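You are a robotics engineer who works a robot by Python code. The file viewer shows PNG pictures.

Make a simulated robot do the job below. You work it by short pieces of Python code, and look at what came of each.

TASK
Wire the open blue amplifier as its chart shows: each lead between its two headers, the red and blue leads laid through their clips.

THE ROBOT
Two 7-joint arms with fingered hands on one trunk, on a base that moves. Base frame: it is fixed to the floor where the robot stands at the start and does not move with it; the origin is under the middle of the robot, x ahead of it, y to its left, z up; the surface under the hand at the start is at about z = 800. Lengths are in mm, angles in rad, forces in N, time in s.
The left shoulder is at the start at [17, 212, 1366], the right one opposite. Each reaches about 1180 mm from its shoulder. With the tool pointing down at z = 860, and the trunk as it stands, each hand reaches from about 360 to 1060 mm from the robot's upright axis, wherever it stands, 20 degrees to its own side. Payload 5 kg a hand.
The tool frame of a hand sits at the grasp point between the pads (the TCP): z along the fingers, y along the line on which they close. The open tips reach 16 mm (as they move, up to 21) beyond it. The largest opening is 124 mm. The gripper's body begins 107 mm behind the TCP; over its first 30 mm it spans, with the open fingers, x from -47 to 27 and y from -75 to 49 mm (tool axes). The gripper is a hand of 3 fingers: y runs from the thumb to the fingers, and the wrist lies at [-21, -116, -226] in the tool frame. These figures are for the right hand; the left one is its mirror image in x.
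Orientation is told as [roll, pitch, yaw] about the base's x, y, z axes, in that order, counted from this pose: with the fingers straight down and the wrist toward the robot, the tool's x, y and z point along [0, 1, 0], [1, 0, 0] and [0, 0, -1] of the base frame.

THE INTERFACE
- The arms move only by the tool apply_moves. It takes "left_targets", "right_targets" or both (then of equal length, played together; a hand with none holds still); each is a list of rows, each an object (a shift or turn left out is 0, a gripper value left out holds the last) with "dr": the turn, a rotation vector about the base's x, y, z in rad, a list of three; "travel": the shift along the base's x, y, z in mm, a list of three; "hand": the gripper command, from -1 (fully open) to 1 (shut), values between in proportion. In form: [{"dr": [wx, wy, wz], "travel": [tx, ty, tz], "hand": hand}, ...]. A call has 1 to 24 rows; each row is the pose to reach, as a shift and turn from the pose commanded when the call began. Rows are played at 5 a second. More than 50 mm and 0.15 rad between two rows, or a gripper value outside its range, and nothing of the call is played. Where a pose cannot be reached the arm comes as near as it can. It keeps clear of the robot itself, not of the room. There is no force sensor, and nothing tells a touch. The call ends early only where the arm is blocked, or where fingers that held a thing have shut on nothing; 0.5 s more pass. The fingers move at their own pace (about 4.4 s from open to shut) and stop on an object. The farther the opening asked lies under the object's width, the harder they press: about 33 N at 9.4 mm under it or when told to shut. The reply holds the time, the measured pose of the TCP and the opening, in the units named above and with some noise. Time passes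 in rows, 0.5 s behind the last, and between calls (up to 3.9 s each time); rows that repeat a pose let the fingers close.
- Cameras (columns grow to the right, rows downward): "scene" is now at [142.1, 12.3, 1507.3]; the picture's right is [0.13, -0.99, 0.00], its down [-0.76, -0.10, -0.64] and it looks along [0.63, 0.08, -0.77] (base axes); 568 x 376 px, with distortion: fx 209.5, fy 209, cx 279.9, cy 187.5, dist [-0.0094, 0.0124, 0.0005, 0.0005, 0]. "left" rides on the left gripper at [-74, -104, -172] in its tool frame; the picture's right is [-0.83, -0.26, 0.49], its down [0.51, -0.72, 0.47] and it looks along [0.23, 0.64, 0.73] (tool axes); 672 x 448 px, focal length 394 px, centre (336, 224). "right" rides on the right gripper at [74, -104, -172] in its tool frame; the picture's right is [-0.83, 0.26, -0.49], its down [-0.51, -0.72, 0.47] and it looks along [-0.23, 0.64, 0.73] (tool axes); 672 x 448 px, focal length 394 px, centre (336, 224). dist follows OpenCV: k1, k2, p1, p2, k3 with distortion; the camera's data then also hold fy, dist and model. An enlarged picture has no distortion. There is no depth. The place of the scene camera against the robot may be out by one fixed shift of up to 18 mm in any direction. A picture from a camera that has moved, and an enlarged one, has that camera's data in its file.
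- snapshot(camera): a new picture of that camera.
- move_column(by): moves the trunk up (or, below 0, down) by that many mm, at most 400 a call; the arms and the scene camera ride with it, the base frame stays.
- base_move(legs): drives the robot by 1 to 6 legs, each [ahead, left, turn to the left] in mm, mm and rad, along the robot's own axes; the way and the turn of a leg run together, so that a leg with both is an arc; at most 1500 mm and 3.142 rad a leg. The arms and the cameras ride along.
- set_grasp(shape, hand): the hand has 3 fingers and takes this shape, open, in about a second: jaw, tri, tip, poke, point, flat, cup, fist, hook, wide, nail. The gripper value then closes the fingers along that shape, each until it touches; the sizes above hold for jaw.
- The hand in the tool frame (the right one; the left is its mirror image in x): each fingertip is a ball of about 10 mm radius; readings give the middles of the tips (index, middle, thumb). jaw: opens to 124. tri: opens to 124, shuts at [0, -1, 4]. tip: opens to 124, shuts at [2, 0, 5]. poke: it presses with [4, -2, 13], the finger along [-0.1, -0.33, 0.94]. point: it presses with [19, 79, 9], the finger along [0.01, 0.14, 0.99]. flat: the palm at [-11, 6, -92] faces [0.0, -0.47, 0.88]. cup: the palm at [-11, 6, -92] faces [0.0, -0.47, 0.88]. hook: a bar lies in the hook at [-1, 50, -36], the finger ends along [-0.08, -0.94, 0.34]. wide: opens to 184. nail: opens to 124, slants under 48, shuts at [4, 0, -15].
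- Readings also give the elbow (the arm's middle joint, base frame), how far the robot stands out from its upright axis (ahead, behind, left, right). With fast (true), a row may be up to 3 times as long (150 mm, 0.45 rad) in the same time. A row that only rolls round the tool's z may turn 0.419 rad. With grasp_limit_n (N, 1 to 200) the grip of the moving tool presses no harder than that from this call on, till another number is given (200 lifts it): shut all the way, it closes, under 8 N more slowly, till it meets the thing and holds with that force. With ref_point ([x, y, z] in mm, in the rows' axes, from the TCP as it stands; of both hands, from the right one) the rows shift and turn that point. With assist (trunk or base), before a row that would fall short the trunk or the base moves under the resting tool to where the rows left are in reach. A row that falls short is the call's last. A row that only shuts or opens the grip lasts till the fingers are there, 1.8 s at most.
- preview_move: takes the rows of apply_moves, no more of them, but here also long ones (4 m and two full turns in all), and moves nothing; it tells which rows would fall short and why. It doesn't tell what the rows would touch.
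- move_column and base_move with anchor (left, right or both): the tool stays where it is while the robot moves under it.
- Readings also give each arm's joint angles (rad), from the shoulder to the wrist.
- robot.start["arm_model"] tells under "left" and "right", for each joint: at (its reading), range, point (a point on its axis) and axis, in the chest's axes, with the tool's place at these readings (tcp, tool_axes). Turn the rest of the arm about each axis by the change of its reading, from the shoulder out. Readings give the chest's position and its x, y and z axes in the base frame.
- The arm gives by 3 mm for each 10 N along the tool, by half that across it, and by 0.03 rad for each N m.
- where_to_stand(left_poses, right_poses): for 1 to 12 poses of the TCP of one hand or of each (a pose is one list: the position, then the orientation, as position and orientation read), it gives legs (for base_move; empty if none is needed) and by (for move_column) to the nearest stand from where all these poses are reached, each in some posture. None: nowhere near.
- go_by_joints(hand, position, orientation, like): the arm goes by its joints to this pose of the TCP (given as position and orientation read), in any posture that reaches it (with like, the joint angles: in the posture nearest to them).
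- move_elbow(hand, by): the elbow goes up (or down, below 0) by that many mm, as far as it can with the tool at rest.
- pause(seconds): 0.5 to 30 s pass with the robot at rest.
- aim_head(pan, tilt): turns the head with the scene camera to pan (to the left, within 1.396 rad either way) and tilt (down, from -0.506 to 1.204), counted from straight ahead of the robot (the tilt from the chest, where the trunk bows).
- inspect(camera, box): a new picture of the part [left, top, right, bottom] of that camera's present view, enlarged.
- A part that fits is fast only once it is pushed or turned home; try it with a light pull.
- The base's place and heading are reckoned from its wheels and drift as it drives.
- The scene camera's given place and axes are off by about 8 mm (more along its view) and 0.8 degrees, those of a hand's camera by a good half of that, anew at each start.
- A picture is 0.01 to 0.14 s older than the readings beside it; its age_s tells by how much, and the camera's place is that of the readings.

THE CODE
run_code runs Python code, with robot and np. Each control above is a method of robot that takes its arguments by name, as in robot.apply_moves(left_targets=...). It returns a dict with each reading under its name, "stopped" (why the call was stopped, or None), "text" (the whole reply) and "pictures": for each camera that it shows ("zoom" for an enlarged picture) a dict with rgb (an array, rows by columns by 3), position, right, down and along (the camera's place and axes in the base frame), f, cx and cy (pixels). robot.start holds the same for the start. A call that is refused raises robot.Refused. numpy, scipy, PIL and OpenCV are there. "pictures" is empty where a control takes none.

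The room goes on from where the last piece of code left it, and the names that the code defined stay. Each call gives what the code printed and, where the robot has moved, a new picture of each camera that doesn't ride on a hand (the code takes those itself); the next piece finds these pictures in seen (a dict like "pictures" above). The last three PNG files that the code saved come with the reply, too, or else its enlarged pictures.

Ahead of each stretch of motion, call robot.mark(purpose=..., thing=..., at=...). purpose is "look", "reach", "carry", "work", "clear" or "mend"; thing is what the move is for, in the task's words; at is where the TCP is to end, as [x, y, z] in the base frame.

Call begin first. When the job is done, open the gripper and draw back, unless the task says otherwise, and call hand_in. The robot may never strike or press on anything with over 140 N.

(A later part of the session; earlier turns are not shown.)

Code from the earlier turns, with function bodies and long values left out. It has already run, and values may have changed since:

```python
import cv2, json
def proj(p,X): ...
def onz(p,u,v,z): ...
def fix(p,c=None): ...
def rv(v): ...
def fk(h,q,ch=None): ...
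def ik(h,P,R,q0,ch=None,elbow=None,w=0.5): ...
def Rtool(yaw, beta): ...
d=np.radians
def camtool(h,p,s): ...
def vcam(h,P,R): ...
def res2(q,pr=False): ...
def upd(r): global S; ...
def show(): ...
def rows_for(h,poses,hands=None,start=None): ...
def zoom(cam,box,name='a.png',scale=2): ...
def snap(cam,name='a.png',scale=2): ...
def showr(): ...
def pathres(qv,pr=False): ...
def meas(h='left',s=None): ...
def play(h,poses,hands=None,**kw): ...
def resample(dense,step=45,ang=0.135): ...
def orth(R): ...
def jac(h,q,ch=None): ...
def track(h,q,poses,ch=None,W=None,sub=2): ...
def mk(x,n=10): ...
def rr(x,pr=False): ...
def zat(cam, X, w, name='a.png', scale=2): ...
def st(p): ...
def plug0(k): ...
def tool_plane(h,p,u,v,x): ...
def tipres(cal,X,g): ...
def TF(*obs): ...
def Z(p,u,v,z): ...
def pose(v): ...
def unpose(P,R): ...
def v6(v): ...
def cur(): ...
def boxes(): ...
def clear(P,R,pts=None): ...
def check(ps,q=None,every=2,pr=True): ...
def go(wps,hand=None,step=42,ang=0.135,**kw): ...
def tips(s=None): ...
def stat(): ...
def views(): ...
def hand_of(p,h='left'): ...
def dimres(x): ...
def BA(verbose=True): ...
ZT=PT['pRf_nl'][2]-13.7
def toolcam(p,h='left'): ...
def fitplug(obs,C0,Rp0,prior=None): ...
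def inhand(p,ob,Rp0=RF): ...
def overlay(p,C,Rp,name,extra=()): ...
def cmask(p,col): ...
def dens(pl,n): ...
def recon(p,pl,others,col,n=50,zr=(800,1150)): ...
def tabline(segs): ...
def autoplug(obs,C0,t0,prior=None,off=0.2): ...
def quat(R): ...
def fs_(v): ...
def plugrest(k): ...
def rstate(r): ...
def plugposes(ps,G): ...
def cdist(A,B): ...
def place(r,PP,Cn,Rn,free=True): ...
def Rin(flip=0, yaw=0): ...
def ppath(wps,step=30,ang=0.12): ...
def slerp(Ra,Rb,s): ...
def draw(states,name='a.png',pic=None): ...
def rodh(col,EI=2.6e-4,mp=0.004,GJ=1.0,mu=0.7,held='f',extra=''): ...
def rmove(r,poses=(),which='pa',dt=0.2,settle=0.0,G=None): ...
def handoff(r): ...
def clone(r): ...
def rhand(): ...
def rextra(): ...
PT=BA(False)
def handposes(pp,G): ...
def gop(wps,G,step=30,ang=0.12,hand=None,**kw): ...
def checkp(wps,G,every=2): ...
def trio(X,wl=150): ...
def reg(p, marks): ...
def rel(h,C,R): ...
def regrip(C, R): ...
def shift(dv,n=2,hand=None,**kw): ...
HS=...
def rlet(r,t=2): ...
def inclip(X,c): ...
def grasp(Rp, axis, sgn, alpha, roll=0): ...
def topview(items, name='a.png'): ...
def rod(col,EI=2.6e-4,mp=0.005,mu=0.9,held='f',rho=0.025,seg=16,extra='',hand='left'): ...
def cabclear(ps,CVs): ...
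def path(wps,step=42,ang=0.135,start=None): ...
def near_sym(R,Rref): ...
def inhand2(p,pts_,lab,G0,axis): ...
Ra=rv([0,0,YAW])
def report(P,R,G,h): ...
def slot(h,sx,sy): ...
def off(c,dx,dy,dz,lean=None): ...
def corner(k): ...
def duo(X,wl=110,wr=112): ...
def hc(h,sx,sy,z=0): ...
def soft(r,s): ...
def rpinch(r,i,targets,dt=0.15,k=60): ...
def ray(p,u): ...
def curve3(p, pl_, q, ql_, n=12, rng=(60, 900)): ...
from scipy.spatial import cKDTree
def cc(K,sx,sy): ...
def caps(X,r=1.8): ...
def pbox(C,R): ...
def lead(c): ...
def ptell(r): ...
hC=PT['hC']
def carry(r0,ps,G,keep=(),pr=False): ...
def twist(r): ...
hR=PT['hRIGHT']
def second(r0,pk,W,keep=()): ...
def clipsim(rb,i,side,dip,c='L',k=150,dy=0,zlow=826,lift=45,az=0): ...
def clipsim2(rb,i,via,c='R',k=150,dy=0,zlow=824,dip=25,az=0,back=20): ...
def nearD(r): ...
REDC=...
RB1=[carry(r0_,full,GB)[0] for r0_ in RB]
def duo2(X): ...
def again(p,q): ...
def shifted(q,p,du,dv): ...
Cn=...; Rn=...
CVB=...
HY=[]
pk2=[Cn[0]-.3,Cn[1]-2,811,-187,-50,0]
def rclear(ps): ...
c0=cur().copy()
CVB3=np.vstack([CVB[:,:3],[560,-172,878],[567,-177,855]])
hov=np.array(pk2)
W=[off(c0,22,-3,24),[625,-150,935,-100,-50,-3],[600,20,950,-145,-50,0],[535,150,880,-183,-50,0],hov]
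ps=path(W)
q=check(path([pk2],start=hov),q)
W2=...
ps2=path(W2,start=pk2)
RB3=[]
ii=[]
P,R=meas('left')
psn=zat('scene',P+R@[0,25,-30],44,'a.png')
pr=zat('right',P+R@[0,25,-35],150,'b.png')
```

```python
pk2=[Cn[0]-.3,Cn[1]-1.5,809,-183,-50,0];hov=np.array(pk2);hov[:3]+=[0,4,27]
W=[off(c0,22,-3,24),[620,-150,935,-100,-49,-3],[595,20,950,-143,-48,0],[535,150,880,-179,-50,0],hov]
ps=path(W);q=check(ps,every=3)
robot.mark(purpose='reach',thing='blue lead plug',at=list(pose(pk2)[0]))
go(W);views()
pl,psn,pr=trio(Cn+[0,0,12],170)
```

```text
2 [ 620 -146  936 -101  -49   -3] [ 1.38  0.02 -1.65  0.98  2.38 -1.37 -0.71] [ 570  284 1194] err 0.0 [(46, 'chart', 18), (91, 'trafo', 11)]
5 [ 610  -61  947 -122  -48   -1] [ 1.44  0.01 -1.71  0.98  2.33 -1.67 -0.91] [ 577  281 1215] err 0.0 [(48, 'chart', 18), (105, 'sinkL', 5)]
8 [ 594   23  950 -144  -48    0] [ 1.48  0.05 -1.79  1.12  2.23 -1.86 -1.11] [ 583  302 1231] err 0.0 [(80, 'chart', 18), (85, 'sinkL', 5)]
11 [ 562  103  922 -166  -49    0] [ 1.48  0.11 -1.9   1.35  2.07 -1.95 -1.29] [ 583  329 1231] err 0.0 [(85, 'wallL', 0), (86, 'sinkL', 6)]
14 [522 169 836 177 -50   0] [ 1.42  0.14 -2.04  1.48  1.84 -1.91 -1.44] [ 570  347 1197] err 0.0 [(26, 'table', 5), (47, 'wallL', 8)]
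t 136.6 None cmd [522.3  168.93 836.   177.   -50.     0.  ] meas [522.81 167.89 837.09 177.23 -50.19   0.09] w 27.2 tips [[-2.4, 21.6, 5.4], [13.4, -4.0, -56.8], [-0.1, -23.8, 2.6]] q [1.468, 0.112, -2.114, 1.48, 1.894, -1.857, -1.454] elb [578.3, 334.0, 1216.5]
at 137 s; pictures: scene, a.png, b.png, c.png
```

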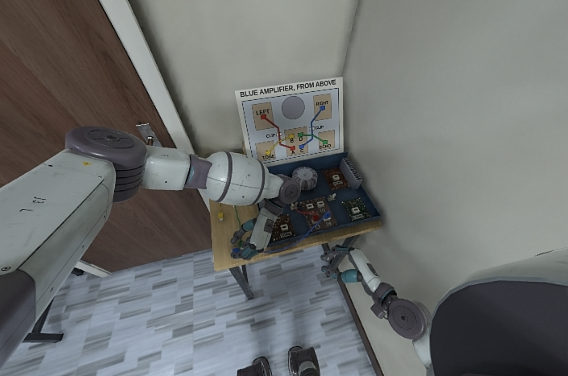

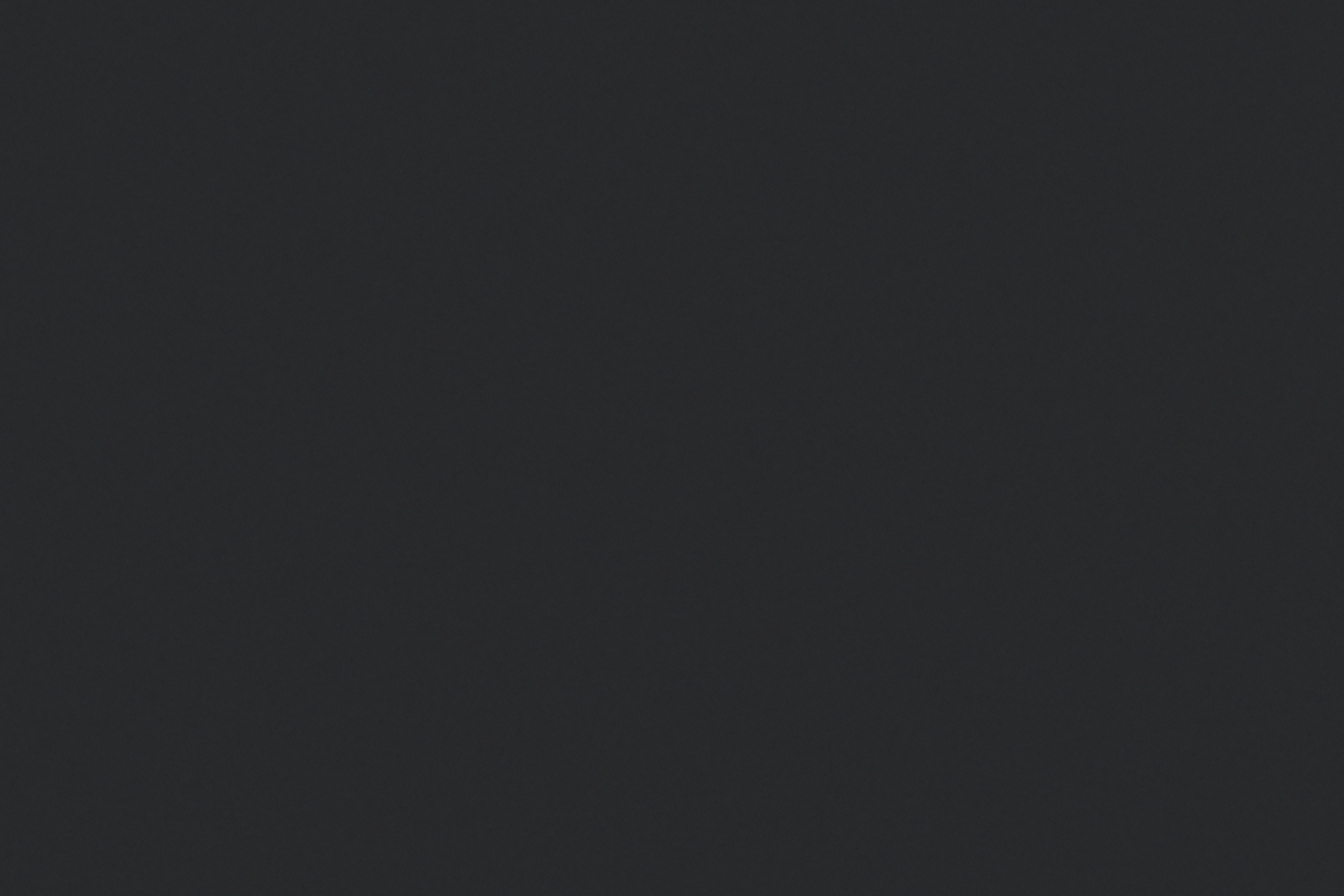

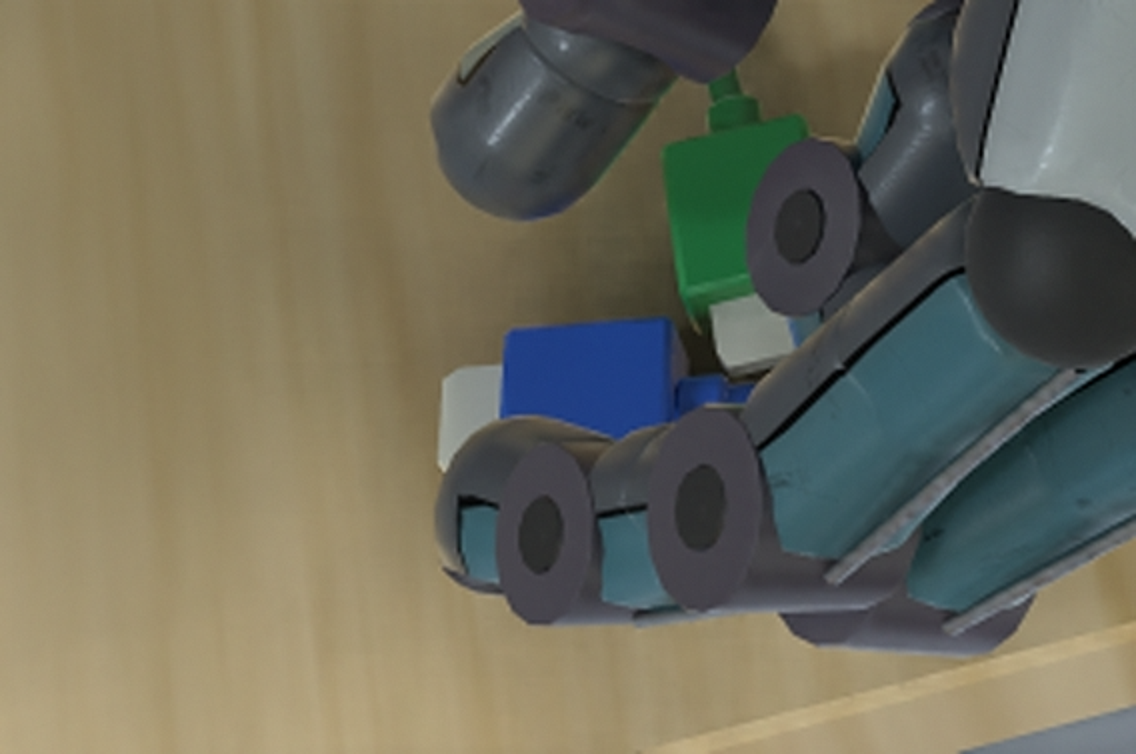

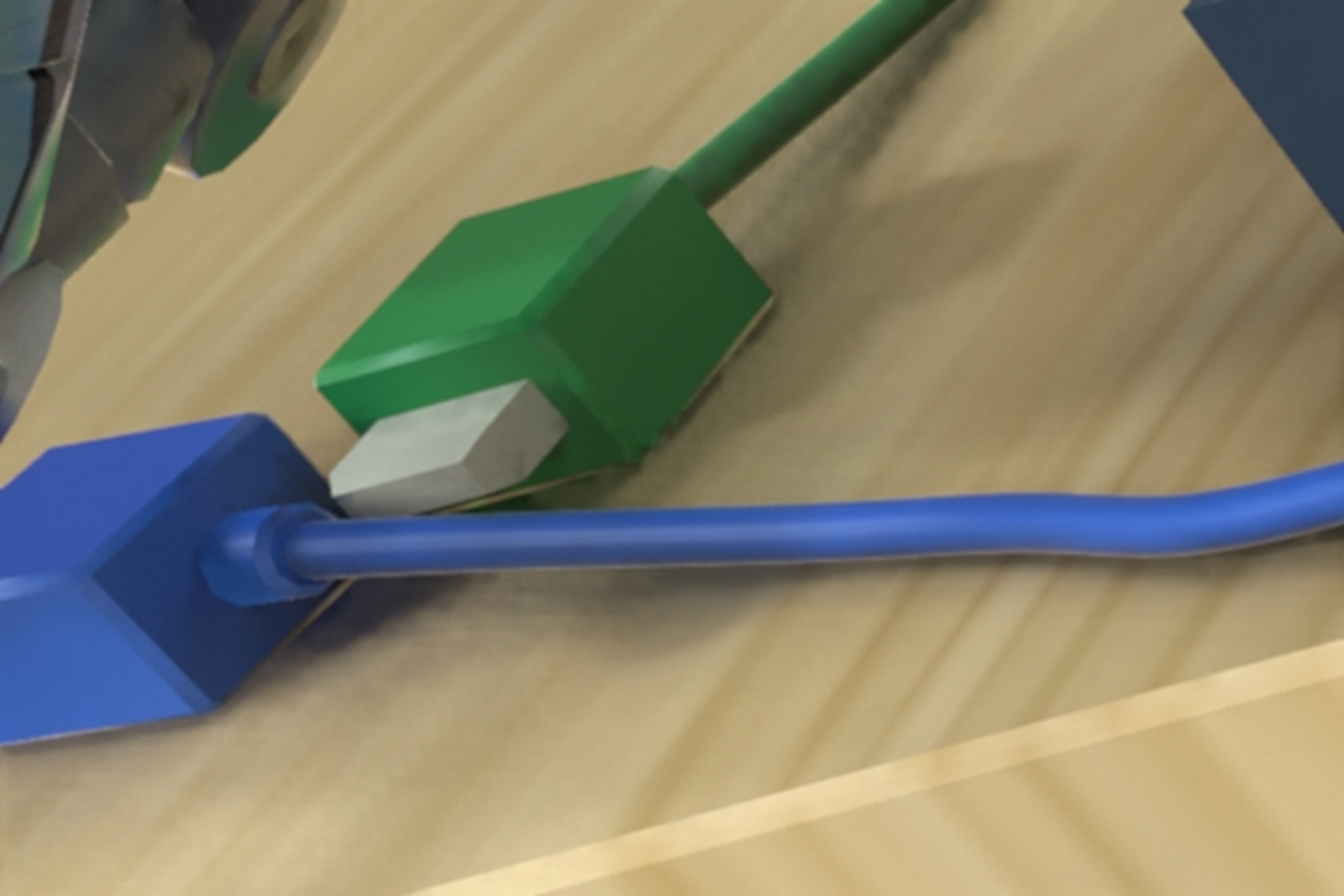

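```python
qs=fix(psn);tp=tips();print(2*proj(qs,tp[[0,2]]).T)
Cn,Rn=fitplug([(qs,{'+-+':(508,331),'--+':(671,319),'+++':(501,468),'++-':(524,512),'-++':(668,455),'-+-':(684,497)})],Cn,Rn,lambda C,R:[(C[2]-ZT-7)/.1,R[2,0]/.03,R[2,1]/.02]);print(Cn,np.degrees(np.arctan2(Rn[1,0],Rn[0,0])))
for u,t in(((527,505),tp[0]),((525,130),tp[2])): print(onz(qs,u[0]/2,u[1]/2,t[2])-t)
```

```text
[[529.98 488.49]
 [542.97 112.58]]
fit rms mm 0.17 max 0.45
[521.3  166.06 806.36] 82.02851967631624
Traceback (most recent call last):
  File "code148", line 3, in <module>
    for u,t in(((527,505),tp[0]),((525,130),tp[2])): print(onz(qs,u[0]/2,u[1]/2,t[2])-t)
                                                           ~~~^^^^^^^^^^^^^^^^^^^^^^^
  File "code3", line 15, in onz
    o,d=ray(p,u,v);return o+d*(z-o[2])/d[2]
        ~~~^^^^^^^
TypeError: ray() takes 2 positional arguments but 3 were given
at 137 s; pictures: none, as the robot has not moved
```

```python
def ray(p,u,v):
    x,y=(u-p['cx'])/p['f'],(v-p['cy'])/p.get('fy',p['f'])
    if p.get('dist') is not None:
        x,y=cv2.undistortPoints(np.array([[[x,y]]],float),np.eye(3),np.array(p['dist'],float))[0,0]
    a=np.array(p['along'])+x*np.array(p['right'])+y*np.array(p['down']);return np.array(p['position'],float),a/np.linalg.norm(a)
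for u,t in(((527,505),tp[0]),((525,130),tp[2])): print(onz(qs,u[0]/2,u[1]/2,t[2])-t,t-cur()[:3])
```

```text
[-1.83  0.54  0.  ] [-20.99   1.62   1.56]
[-1.7   2.32  0.  ] [24.17 -4.25  1.64]
at 137 s; pictures: none, as the robot has not moved
```

```python
pk2=[521.3,164.7,808,-182,-50,0]
go([[521.5,169,816,-182,-50,0],pk2],step=10)
psn=zat('scene',Cn+[0,0,12],40,'b.png');pr=zoom('right',[0,200,150,300],'c.png')
```

```text
t 137.7 None cmd [521.3 164.7 808.  178.  -50.    0. ] meas [521.14 165.41 811.01 178.2  -50.48   0.09] w 27.3 tips [[-2.4, 21.6, 5.4], [13.4, -4.0, -56.8], [-3.1, -23.4, 2.8]] q [1.424, 0.094, -2.119, 1.415, 1.873, -1.848, -1.471] elb [570.8, 323.3, 1195.4]
at 138 s; pictures: scene, b.png, c.png
```

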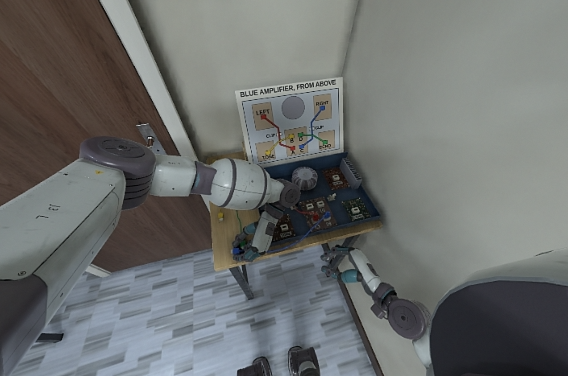

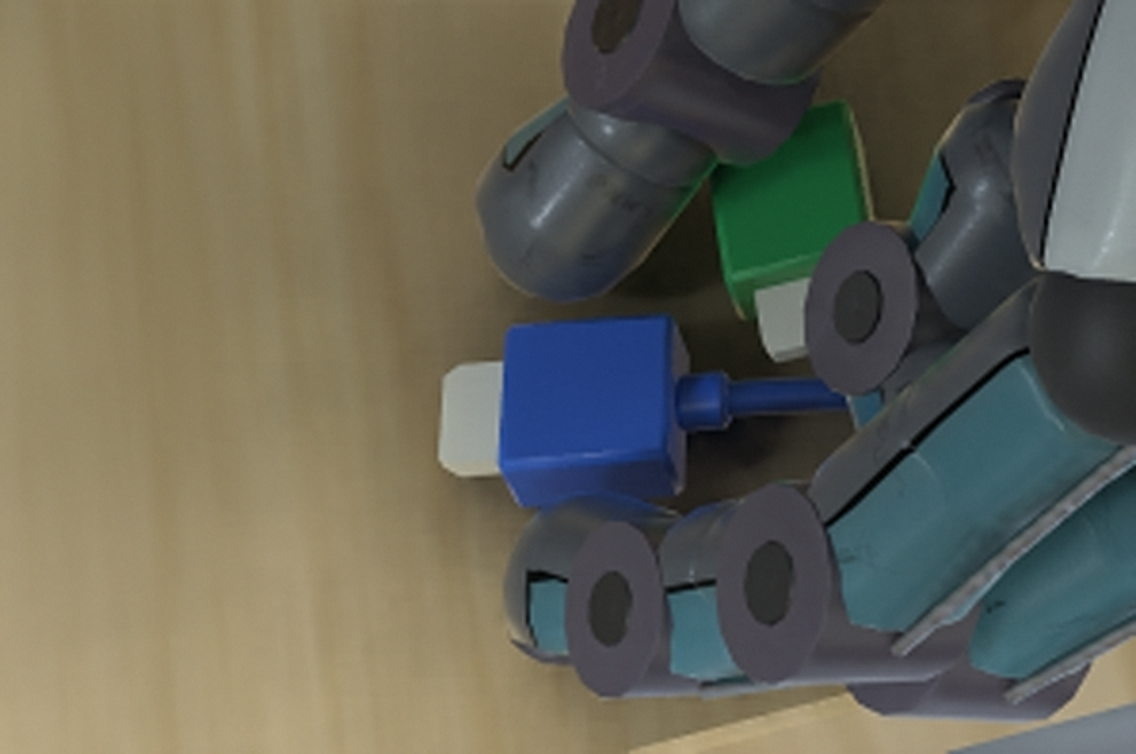

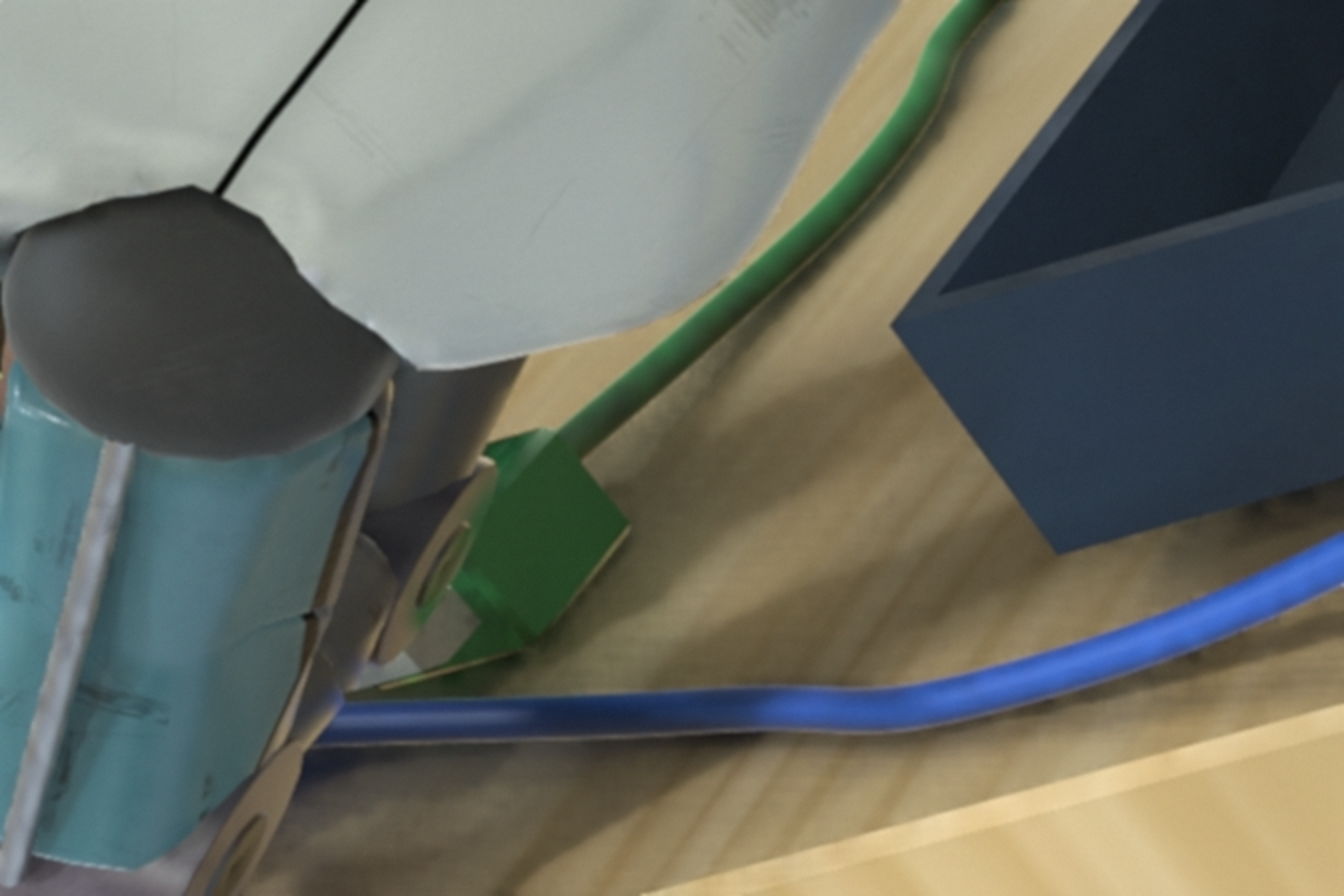

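```python
pk2=[521,166.5,807,-182,-43,0]
go([pk2]);
psn=zat('scene',Cn+[0,0,12],40,'a.png');pl=zat('left',Cn,150,'b.png');print(tips())
```

```text
t 138.4 None cmd [521.  166.5 807.  178.  -43.    0. ] meas [520.57 166.21 810.31 178.05 -43.31   0.55] w 23.4 tips [[-3.1, 17.9, 4.0], [11.9, -4.1, -64.2], [-3.6, -20.0, 3.3]] q [1.452, 0.148, -2.093, 1.496, 1.855, -1.77, -1.52] elb [574.0, 350.9, 1209.3]
[[502.72 168.12 811.99]
 [522.09 109.59 851.48]
 [540.58 166.47 813.11]]
at 139 s; pictures: scene, a.png, b.png
```

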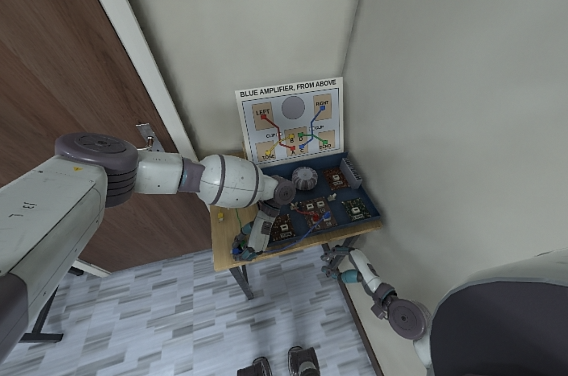

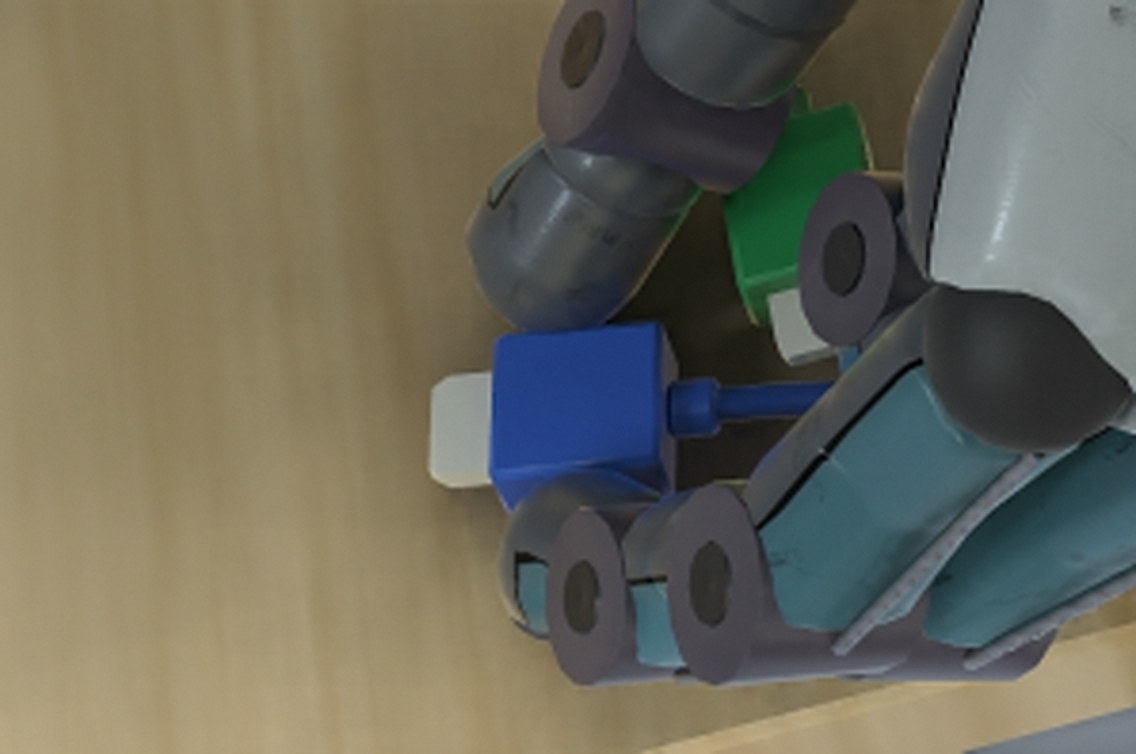

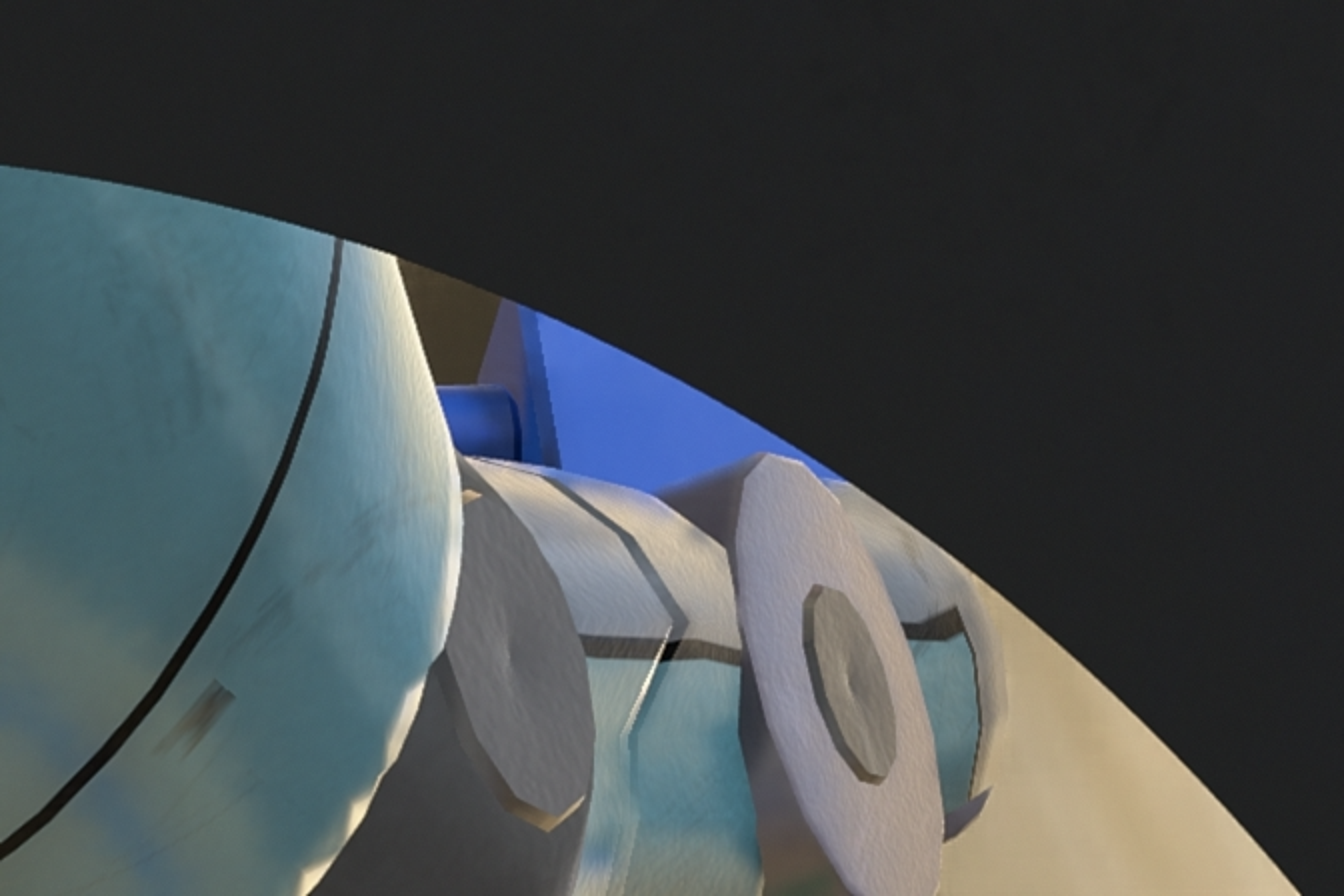

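```python
r=play('left',[pose(pk2)],[1]);stat()
robot.mark(purpose='carry',thing='blue lead plug to header RIGHT',at=list(pose([hR[0]-5,hR[1],841.5,-88.3,45,0])[0]))
go([[520,166,825,-181,-42,0],[517,155,860,-174,-37,0]])
pl=zat('left',cur()[:3],150,'a.png');psn=zat('scene',cur()[:3],40,'b.png');pr=zat('right',cur()[:3],112,'c.png')
```

```text
t 139.7 None cmd [521.  166.5 807.  178.  -43.    0. ] meas [522.97 166.01 810.71 178.17 -43.31   0.55] w 18.5 tips [[-2.6, 15.3, 4.1], [13.2, -3.9, -67.4], [-4.3, -16.7, 2.2]] q [1.452, 0.15, -2.093, 1.492, 1.857, -1.77, -1.524] elb [574.0, 350.9, 1209.3]
t 140.6 None cmd [ 517.  155.  860. -174.  -37.    0.] meas [ 517.43  154.09  860.92 -174.15  -37.13   -0.14] w 17.2 tips [[-2.6, 15.3, 4.1], [13.1, -2.7, -72.0], [-0.8, -15.5, 2.1]] q [1.503, 0.244, -1.995, 1.6, 1.946, -1.719, -1.457] elb [577.8, 397.6, 1236.2]
at 141 s; pictures: scene, a.png, b.png, c.png
```

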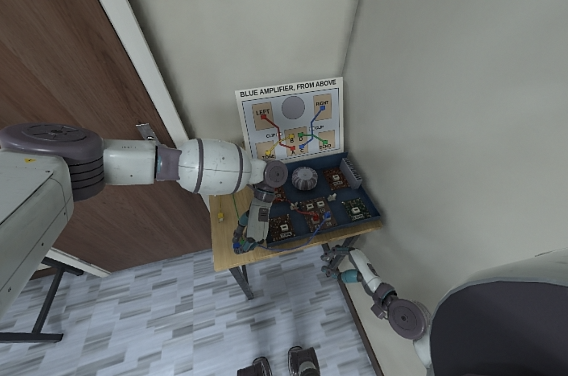

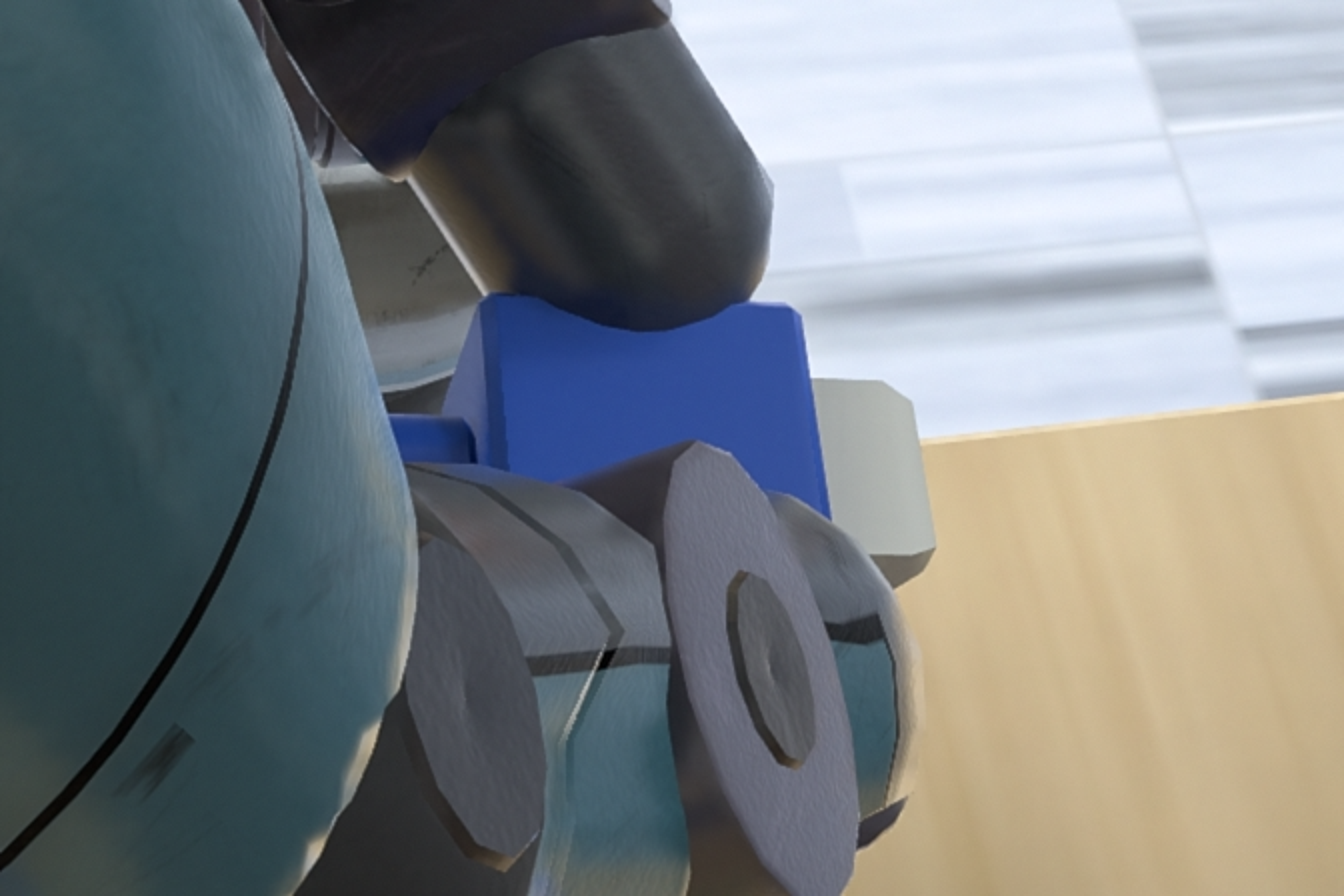

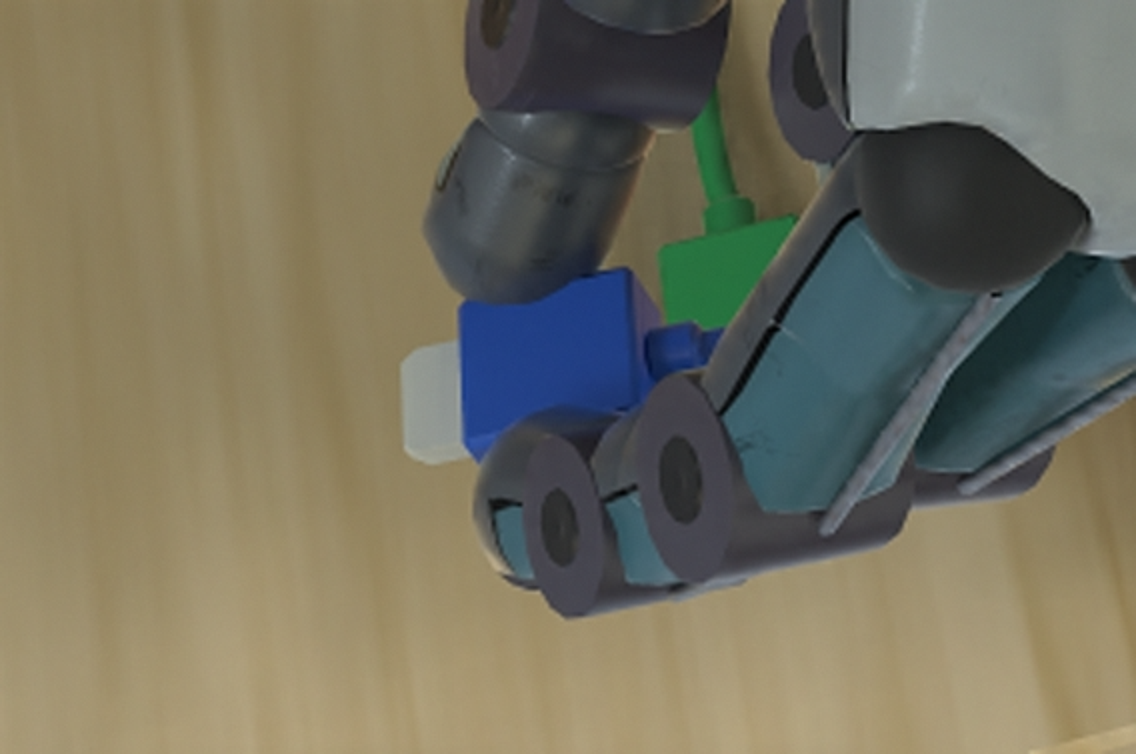

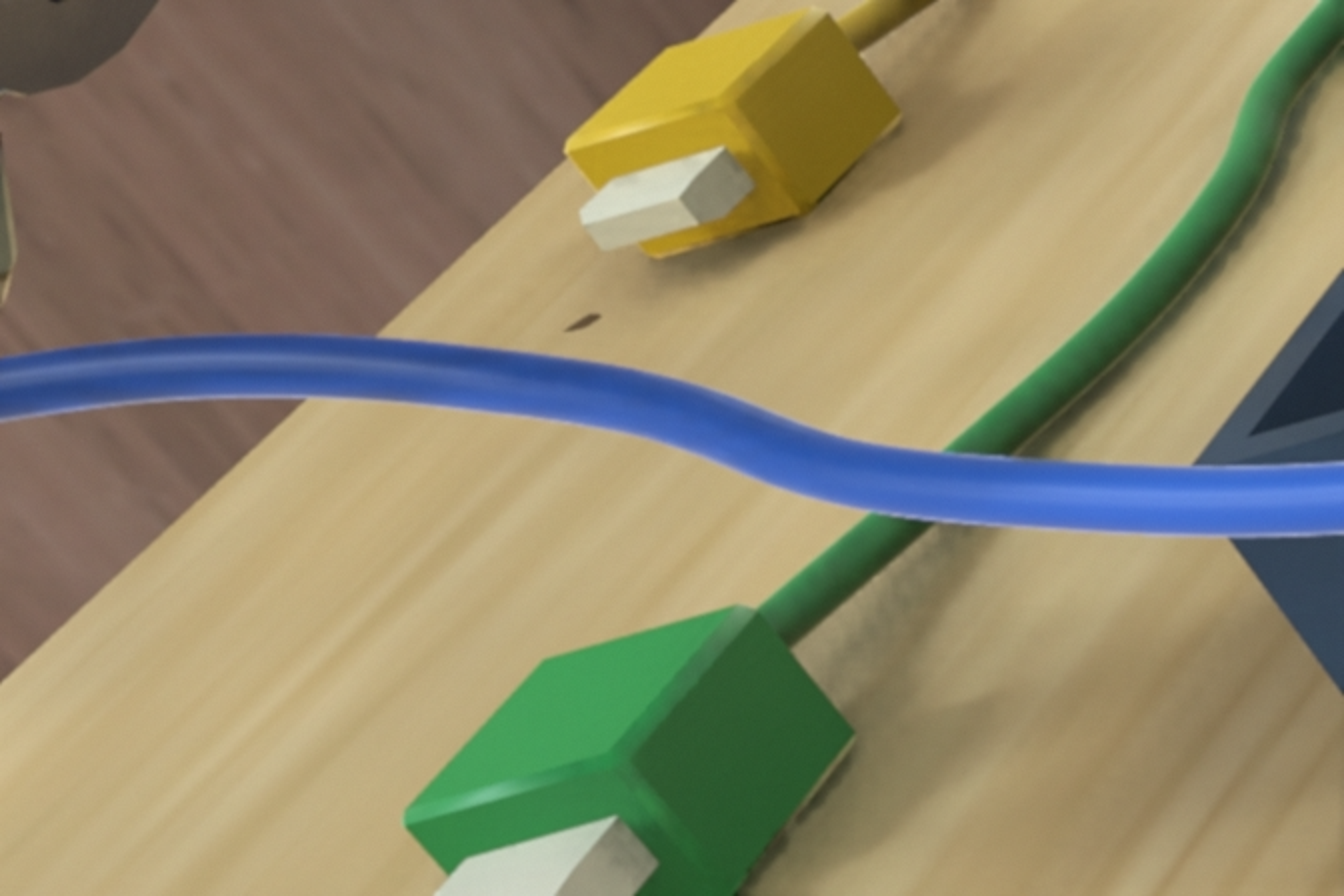

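```python
P,R=pose(pk2);GM=R.T@Rn
G1=inhand(pl,{'-++':(487,295),'+++':(799,306),'s++':(882,380),'t++':(912,402),'t-+':(935,548),'s-+':(912,556)},GM)
Rt=Rin(1);Pe,Re=handposes([(hR+[0,0,10],Rt)],G1)[0];e=unpose(Pe,Re);print(e, 'camera',Pe+Re@[-74,-104,-172])
W2=[[505,40,960,-140,-22,0],[500,-125,1025,-100,3,0],[565,-258,1010,-88,28,0],[680,-283,935,e[3],e[4]-2,e[5]],off(e,-4,1,45),off(e,0,0,16)]
ps2=path(W2);check(ps2);print(clear(Pe,Re),rclear(ps2));print(cabclear(ps2+[(Pe,Re)],[REDC]))
print(((Pe+np.array([[-4,35,-43],[16,35,-45],[-2,24,-12]])@Re.T)-hR)@Ra)
```

```text
fit rms mm 0.07 max 0.12
plug in tool [2.46 0.38 7.66] turn about t,w,n [ 3.03  0.16 -2.36] tips in plug [[ -0.95  15.31   5.07]
 [  0.86 -15.47   7.32]]
[ 736.07 -284.78  839.13  -75.8    45.91  -12.01] camera [ 547.74 -189.62  891.76]
1 [ 511  110  907 -160  -31    0] [ 1.53  0.3  -1.88  1.66  2.05 -1.6  -1.3 ] [ 575  422 1252] err 0.0 [(77, 'wallF', 0), (77, 'wallL', 0)]
3 [ 506   62  946 -146  -25    0] [ 1.55  0.35 -1.79  1.73  2.1  -1.43 -1.13] [ 572  445 1264] err 0.0 [(103, 'wallF', 5), (103, 'wallL', 5)]
5 [ 504   13  975 -133  -18    0] [ 1.56  0.39 -1.74  1.82  2.06 -1.22 -0.94] [ 569  462 1276] err 0.0 [(132, 'wallF', 5), (135, 'wallL', 5)]
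7 [ 502  -35 1001 -119  -11    0] [ 1.61  0.41 -1.73  1.93  1.93 -0.99 -0.68] [ 570  469 1296] err 0.0 [(158, 'wallF', 5), (174, 'wallL', 5)]
9 [ 500  -88 1020 -106   -3    0] [ 1.7   0.36 -1.78  2.03  1.63 -0.77 -0.26] [ 581  448 1334] err 0.0 [(177, 'wallF', 5), (199, 'floor', 5)]
11 [ 505 -158 1024  -97    8    0] [ 1.73  0.22 -1.81  2.07  1.12 -0.76  0.29] [ 597  382 1349] err 0.0 [(181, 'wallF', 5), (191, 'roomR', 13)]
13 [ 539 -232 1017  -91   21    0] [ 1.69  0.05 -1.8   1.97  0.78 -0.92  0.49] [ 601  301 1329] err 0.0 [(117, 'roomR', 13), (174, 'wallF', 0)]
15 [ 597 -270  994  -83   34   -3] [ 1.63 -0.04 -1.85  1.86  0.47 -1.04  0.62] [ 595  257 1298] err 0.0 [(76, 'roomR', 4), (142, 'sinkR', 0)]
17 [ 664 -282  947  -76   43  -11] [ 1.52 -0.04 -1.91  1.72  0.14 -0.98  0.69] [ 584  259 1244] err 0.0 [(66, 'roomR', 2), (77, 'sinkR', 0)]
19 [ 727 -284  895  -76   46  -12] [ 1.46 -0.05 -1.95  1.52  0.03 -0.84  0.7 ] [ 575  252 1216] err 0.0 [(30, 'sinkR', 0), (57, 'trafo', 6)]
20 [ 736 -285  855  -76   46  -12] [ 1.4  -0.07 -1.96  1.44 -0.03 -0.79  0.73] [ 564  245 1190] err 0.0 [(9, 'sinkR', 1), (32, 'floor', 5)]
[(-1, 'sinkR', 2), (16, 'floor', 5)] [213, 211, 208, 205, 196, 190, 182, 177, 171, 163, 155, 150, 157, 168, 185, 171, 135, 111, 103, 106, 96]
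[(126, 18), (152, 14), (148, 12), (142, 12), (139, 12), (134, 0), (131, 0), (131, 0), (134, 0), (136, 5), (139, 5), (140, 5), (144, 5), (154, 5), (163, 5), (163, 5), (156, 6), (141, 19), (104, 19), (72, 19), (47, 19), (40, 19)]
[[-39.15 -32.55  44.85]
 [-27.03 -29.44  60.58]
 [-15.86 -22.98  23.6 ]]
at 141 s; pictures: none, as the robot has not moved
```

```python
r=play('left',ps2,[None]*len(ps2));stat();H='hRIGHT'
views()
pl,psn,pr=trio(hR+[0,0,14],130)
```

```text
t 146.1 None cmd [ 736.07 -284.78  855.13  -75.8    45.91  -12.01] meas [ 735.61 -286.9   857.21  -76.17   45.8   -11.8 ] w 17.2 tips [[-2.6, 15.3, 4.1], [13.3, -2.7, -70.3], [-4.0, -16.2, 3.5]] q [1.267, -0.03, -1.796, 1.429, -0.033, -0.778, 0.506] elb [540.4, 262.1, 1138.1]
at 146 s; pictures: scene, a.png, b.png, c.png
```

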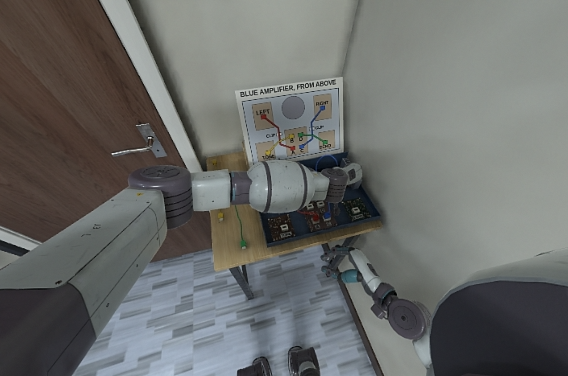

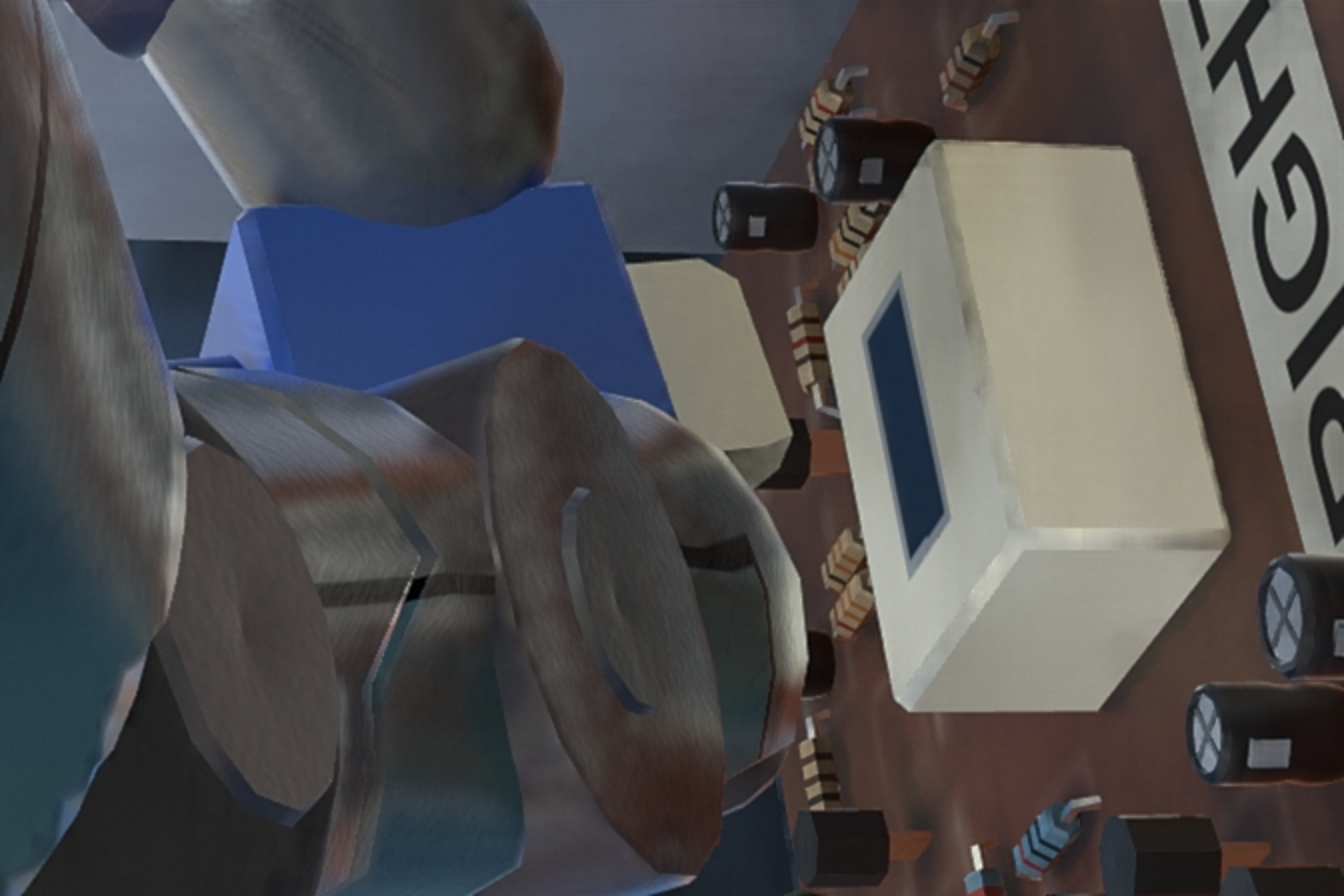

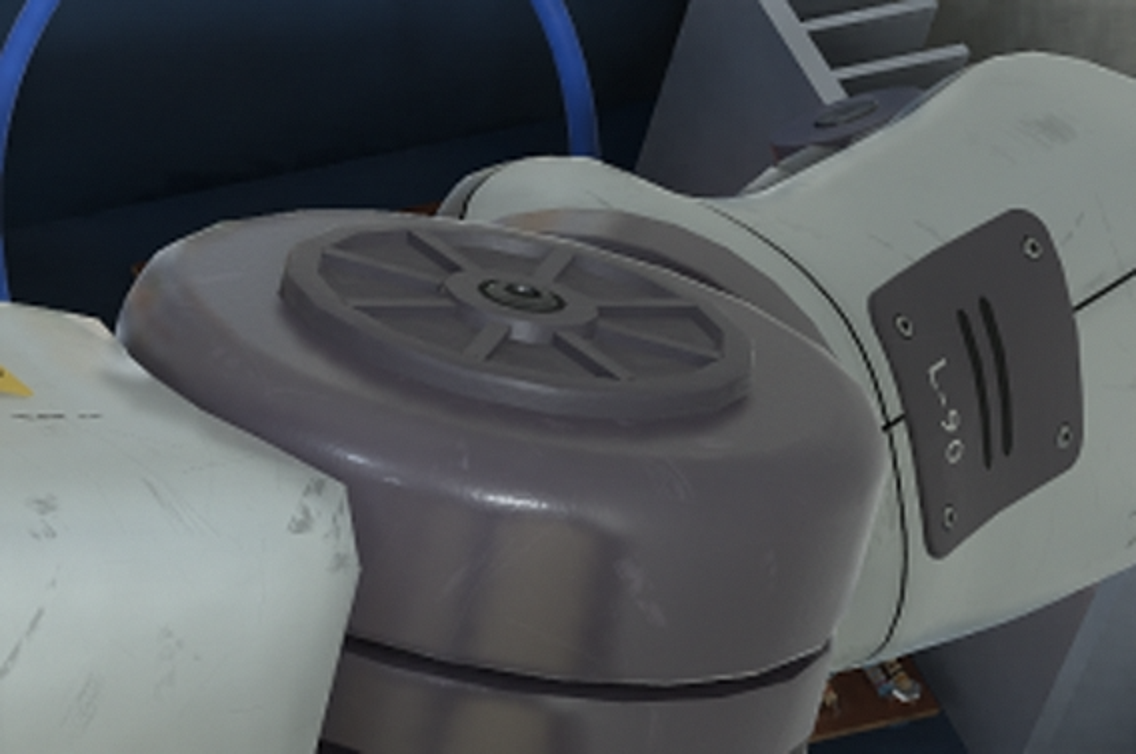

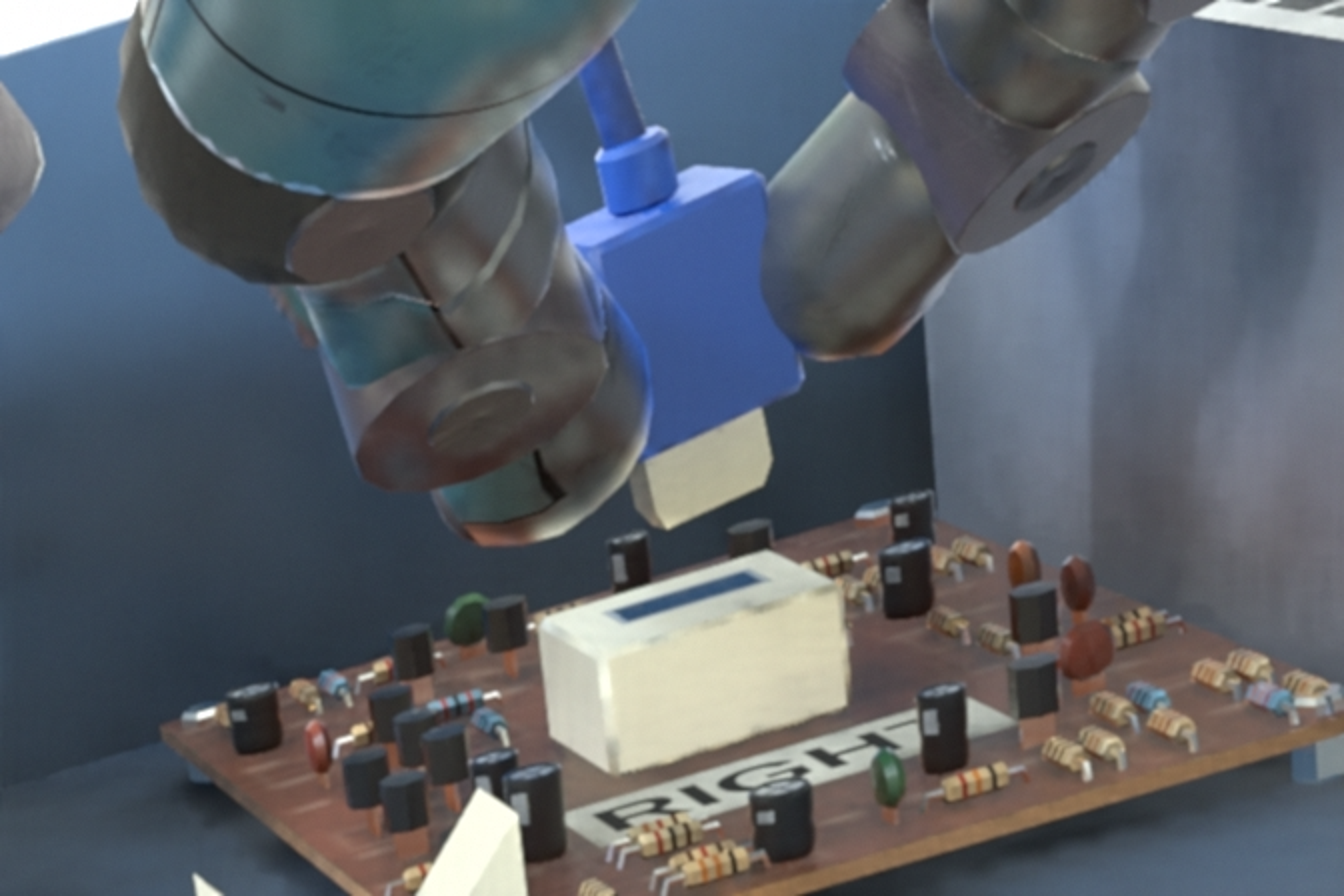

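```python
ql=reg(pl,[(slot(H,-1,-1),(901,274)),(slot(H,1,-1),(862,338)),(slot(H,1,1),(909,577)),(slot(H,-1,1),(951,515))])
qr=reg(pr,[(PT[H],(688,596))])
tp=tips();mid=(tp[0]+tp[2])/2
Cp,Rp=fitplug([(ql,{'-++':(241,211),'+++':(591,184),'s++':(701,258),'t++':(737,279),'t-+':(792,434),'s-+':(766,446)}),(qr,{'-++':(762,174),'-+-':(696,165),'+++':(803,387),'s++':(772,458),'t++':(765,486),'t-+':(666,530),'t--':(637,510)})],hR+[0,0,26],Rt,lambda C,R:[((mid-C)@R)[1]/1.5,(((mid-C)@R)[2]-5.5)/2]);rel(H,Cp,Rp);print('tips in plug',(tp[[0,2]]-Cp)@Rp)
overlay(ql,Cp,Rp,'a.png');overlay(qr,Cp,Rp,'b.png');snap('right','c.png')
```

```text
left reg [-0.8  -0.09  0.43  0.27 -0.43  0.15] res [-0.38  0.74  0.8  -0.48  0.43 -0.96 -0.94  0.67]
right reg [-0.06  0.12  0.07 -0.25 -0.14  0.02] res [-0.02  0.04]
fit rms mm 0.43 max 1.47
tongue tip from slot [-0.81 -2.25  8.26] centre [-0.8  -0.26 26.15] turn xyz [-6.36  0.38  6.19]
tips in plug [[ -0.92  16.75   6.69]
 [  0.7  -14.75   6.64]]
at 146 s; pictures: a.png, b.png, c.png
```

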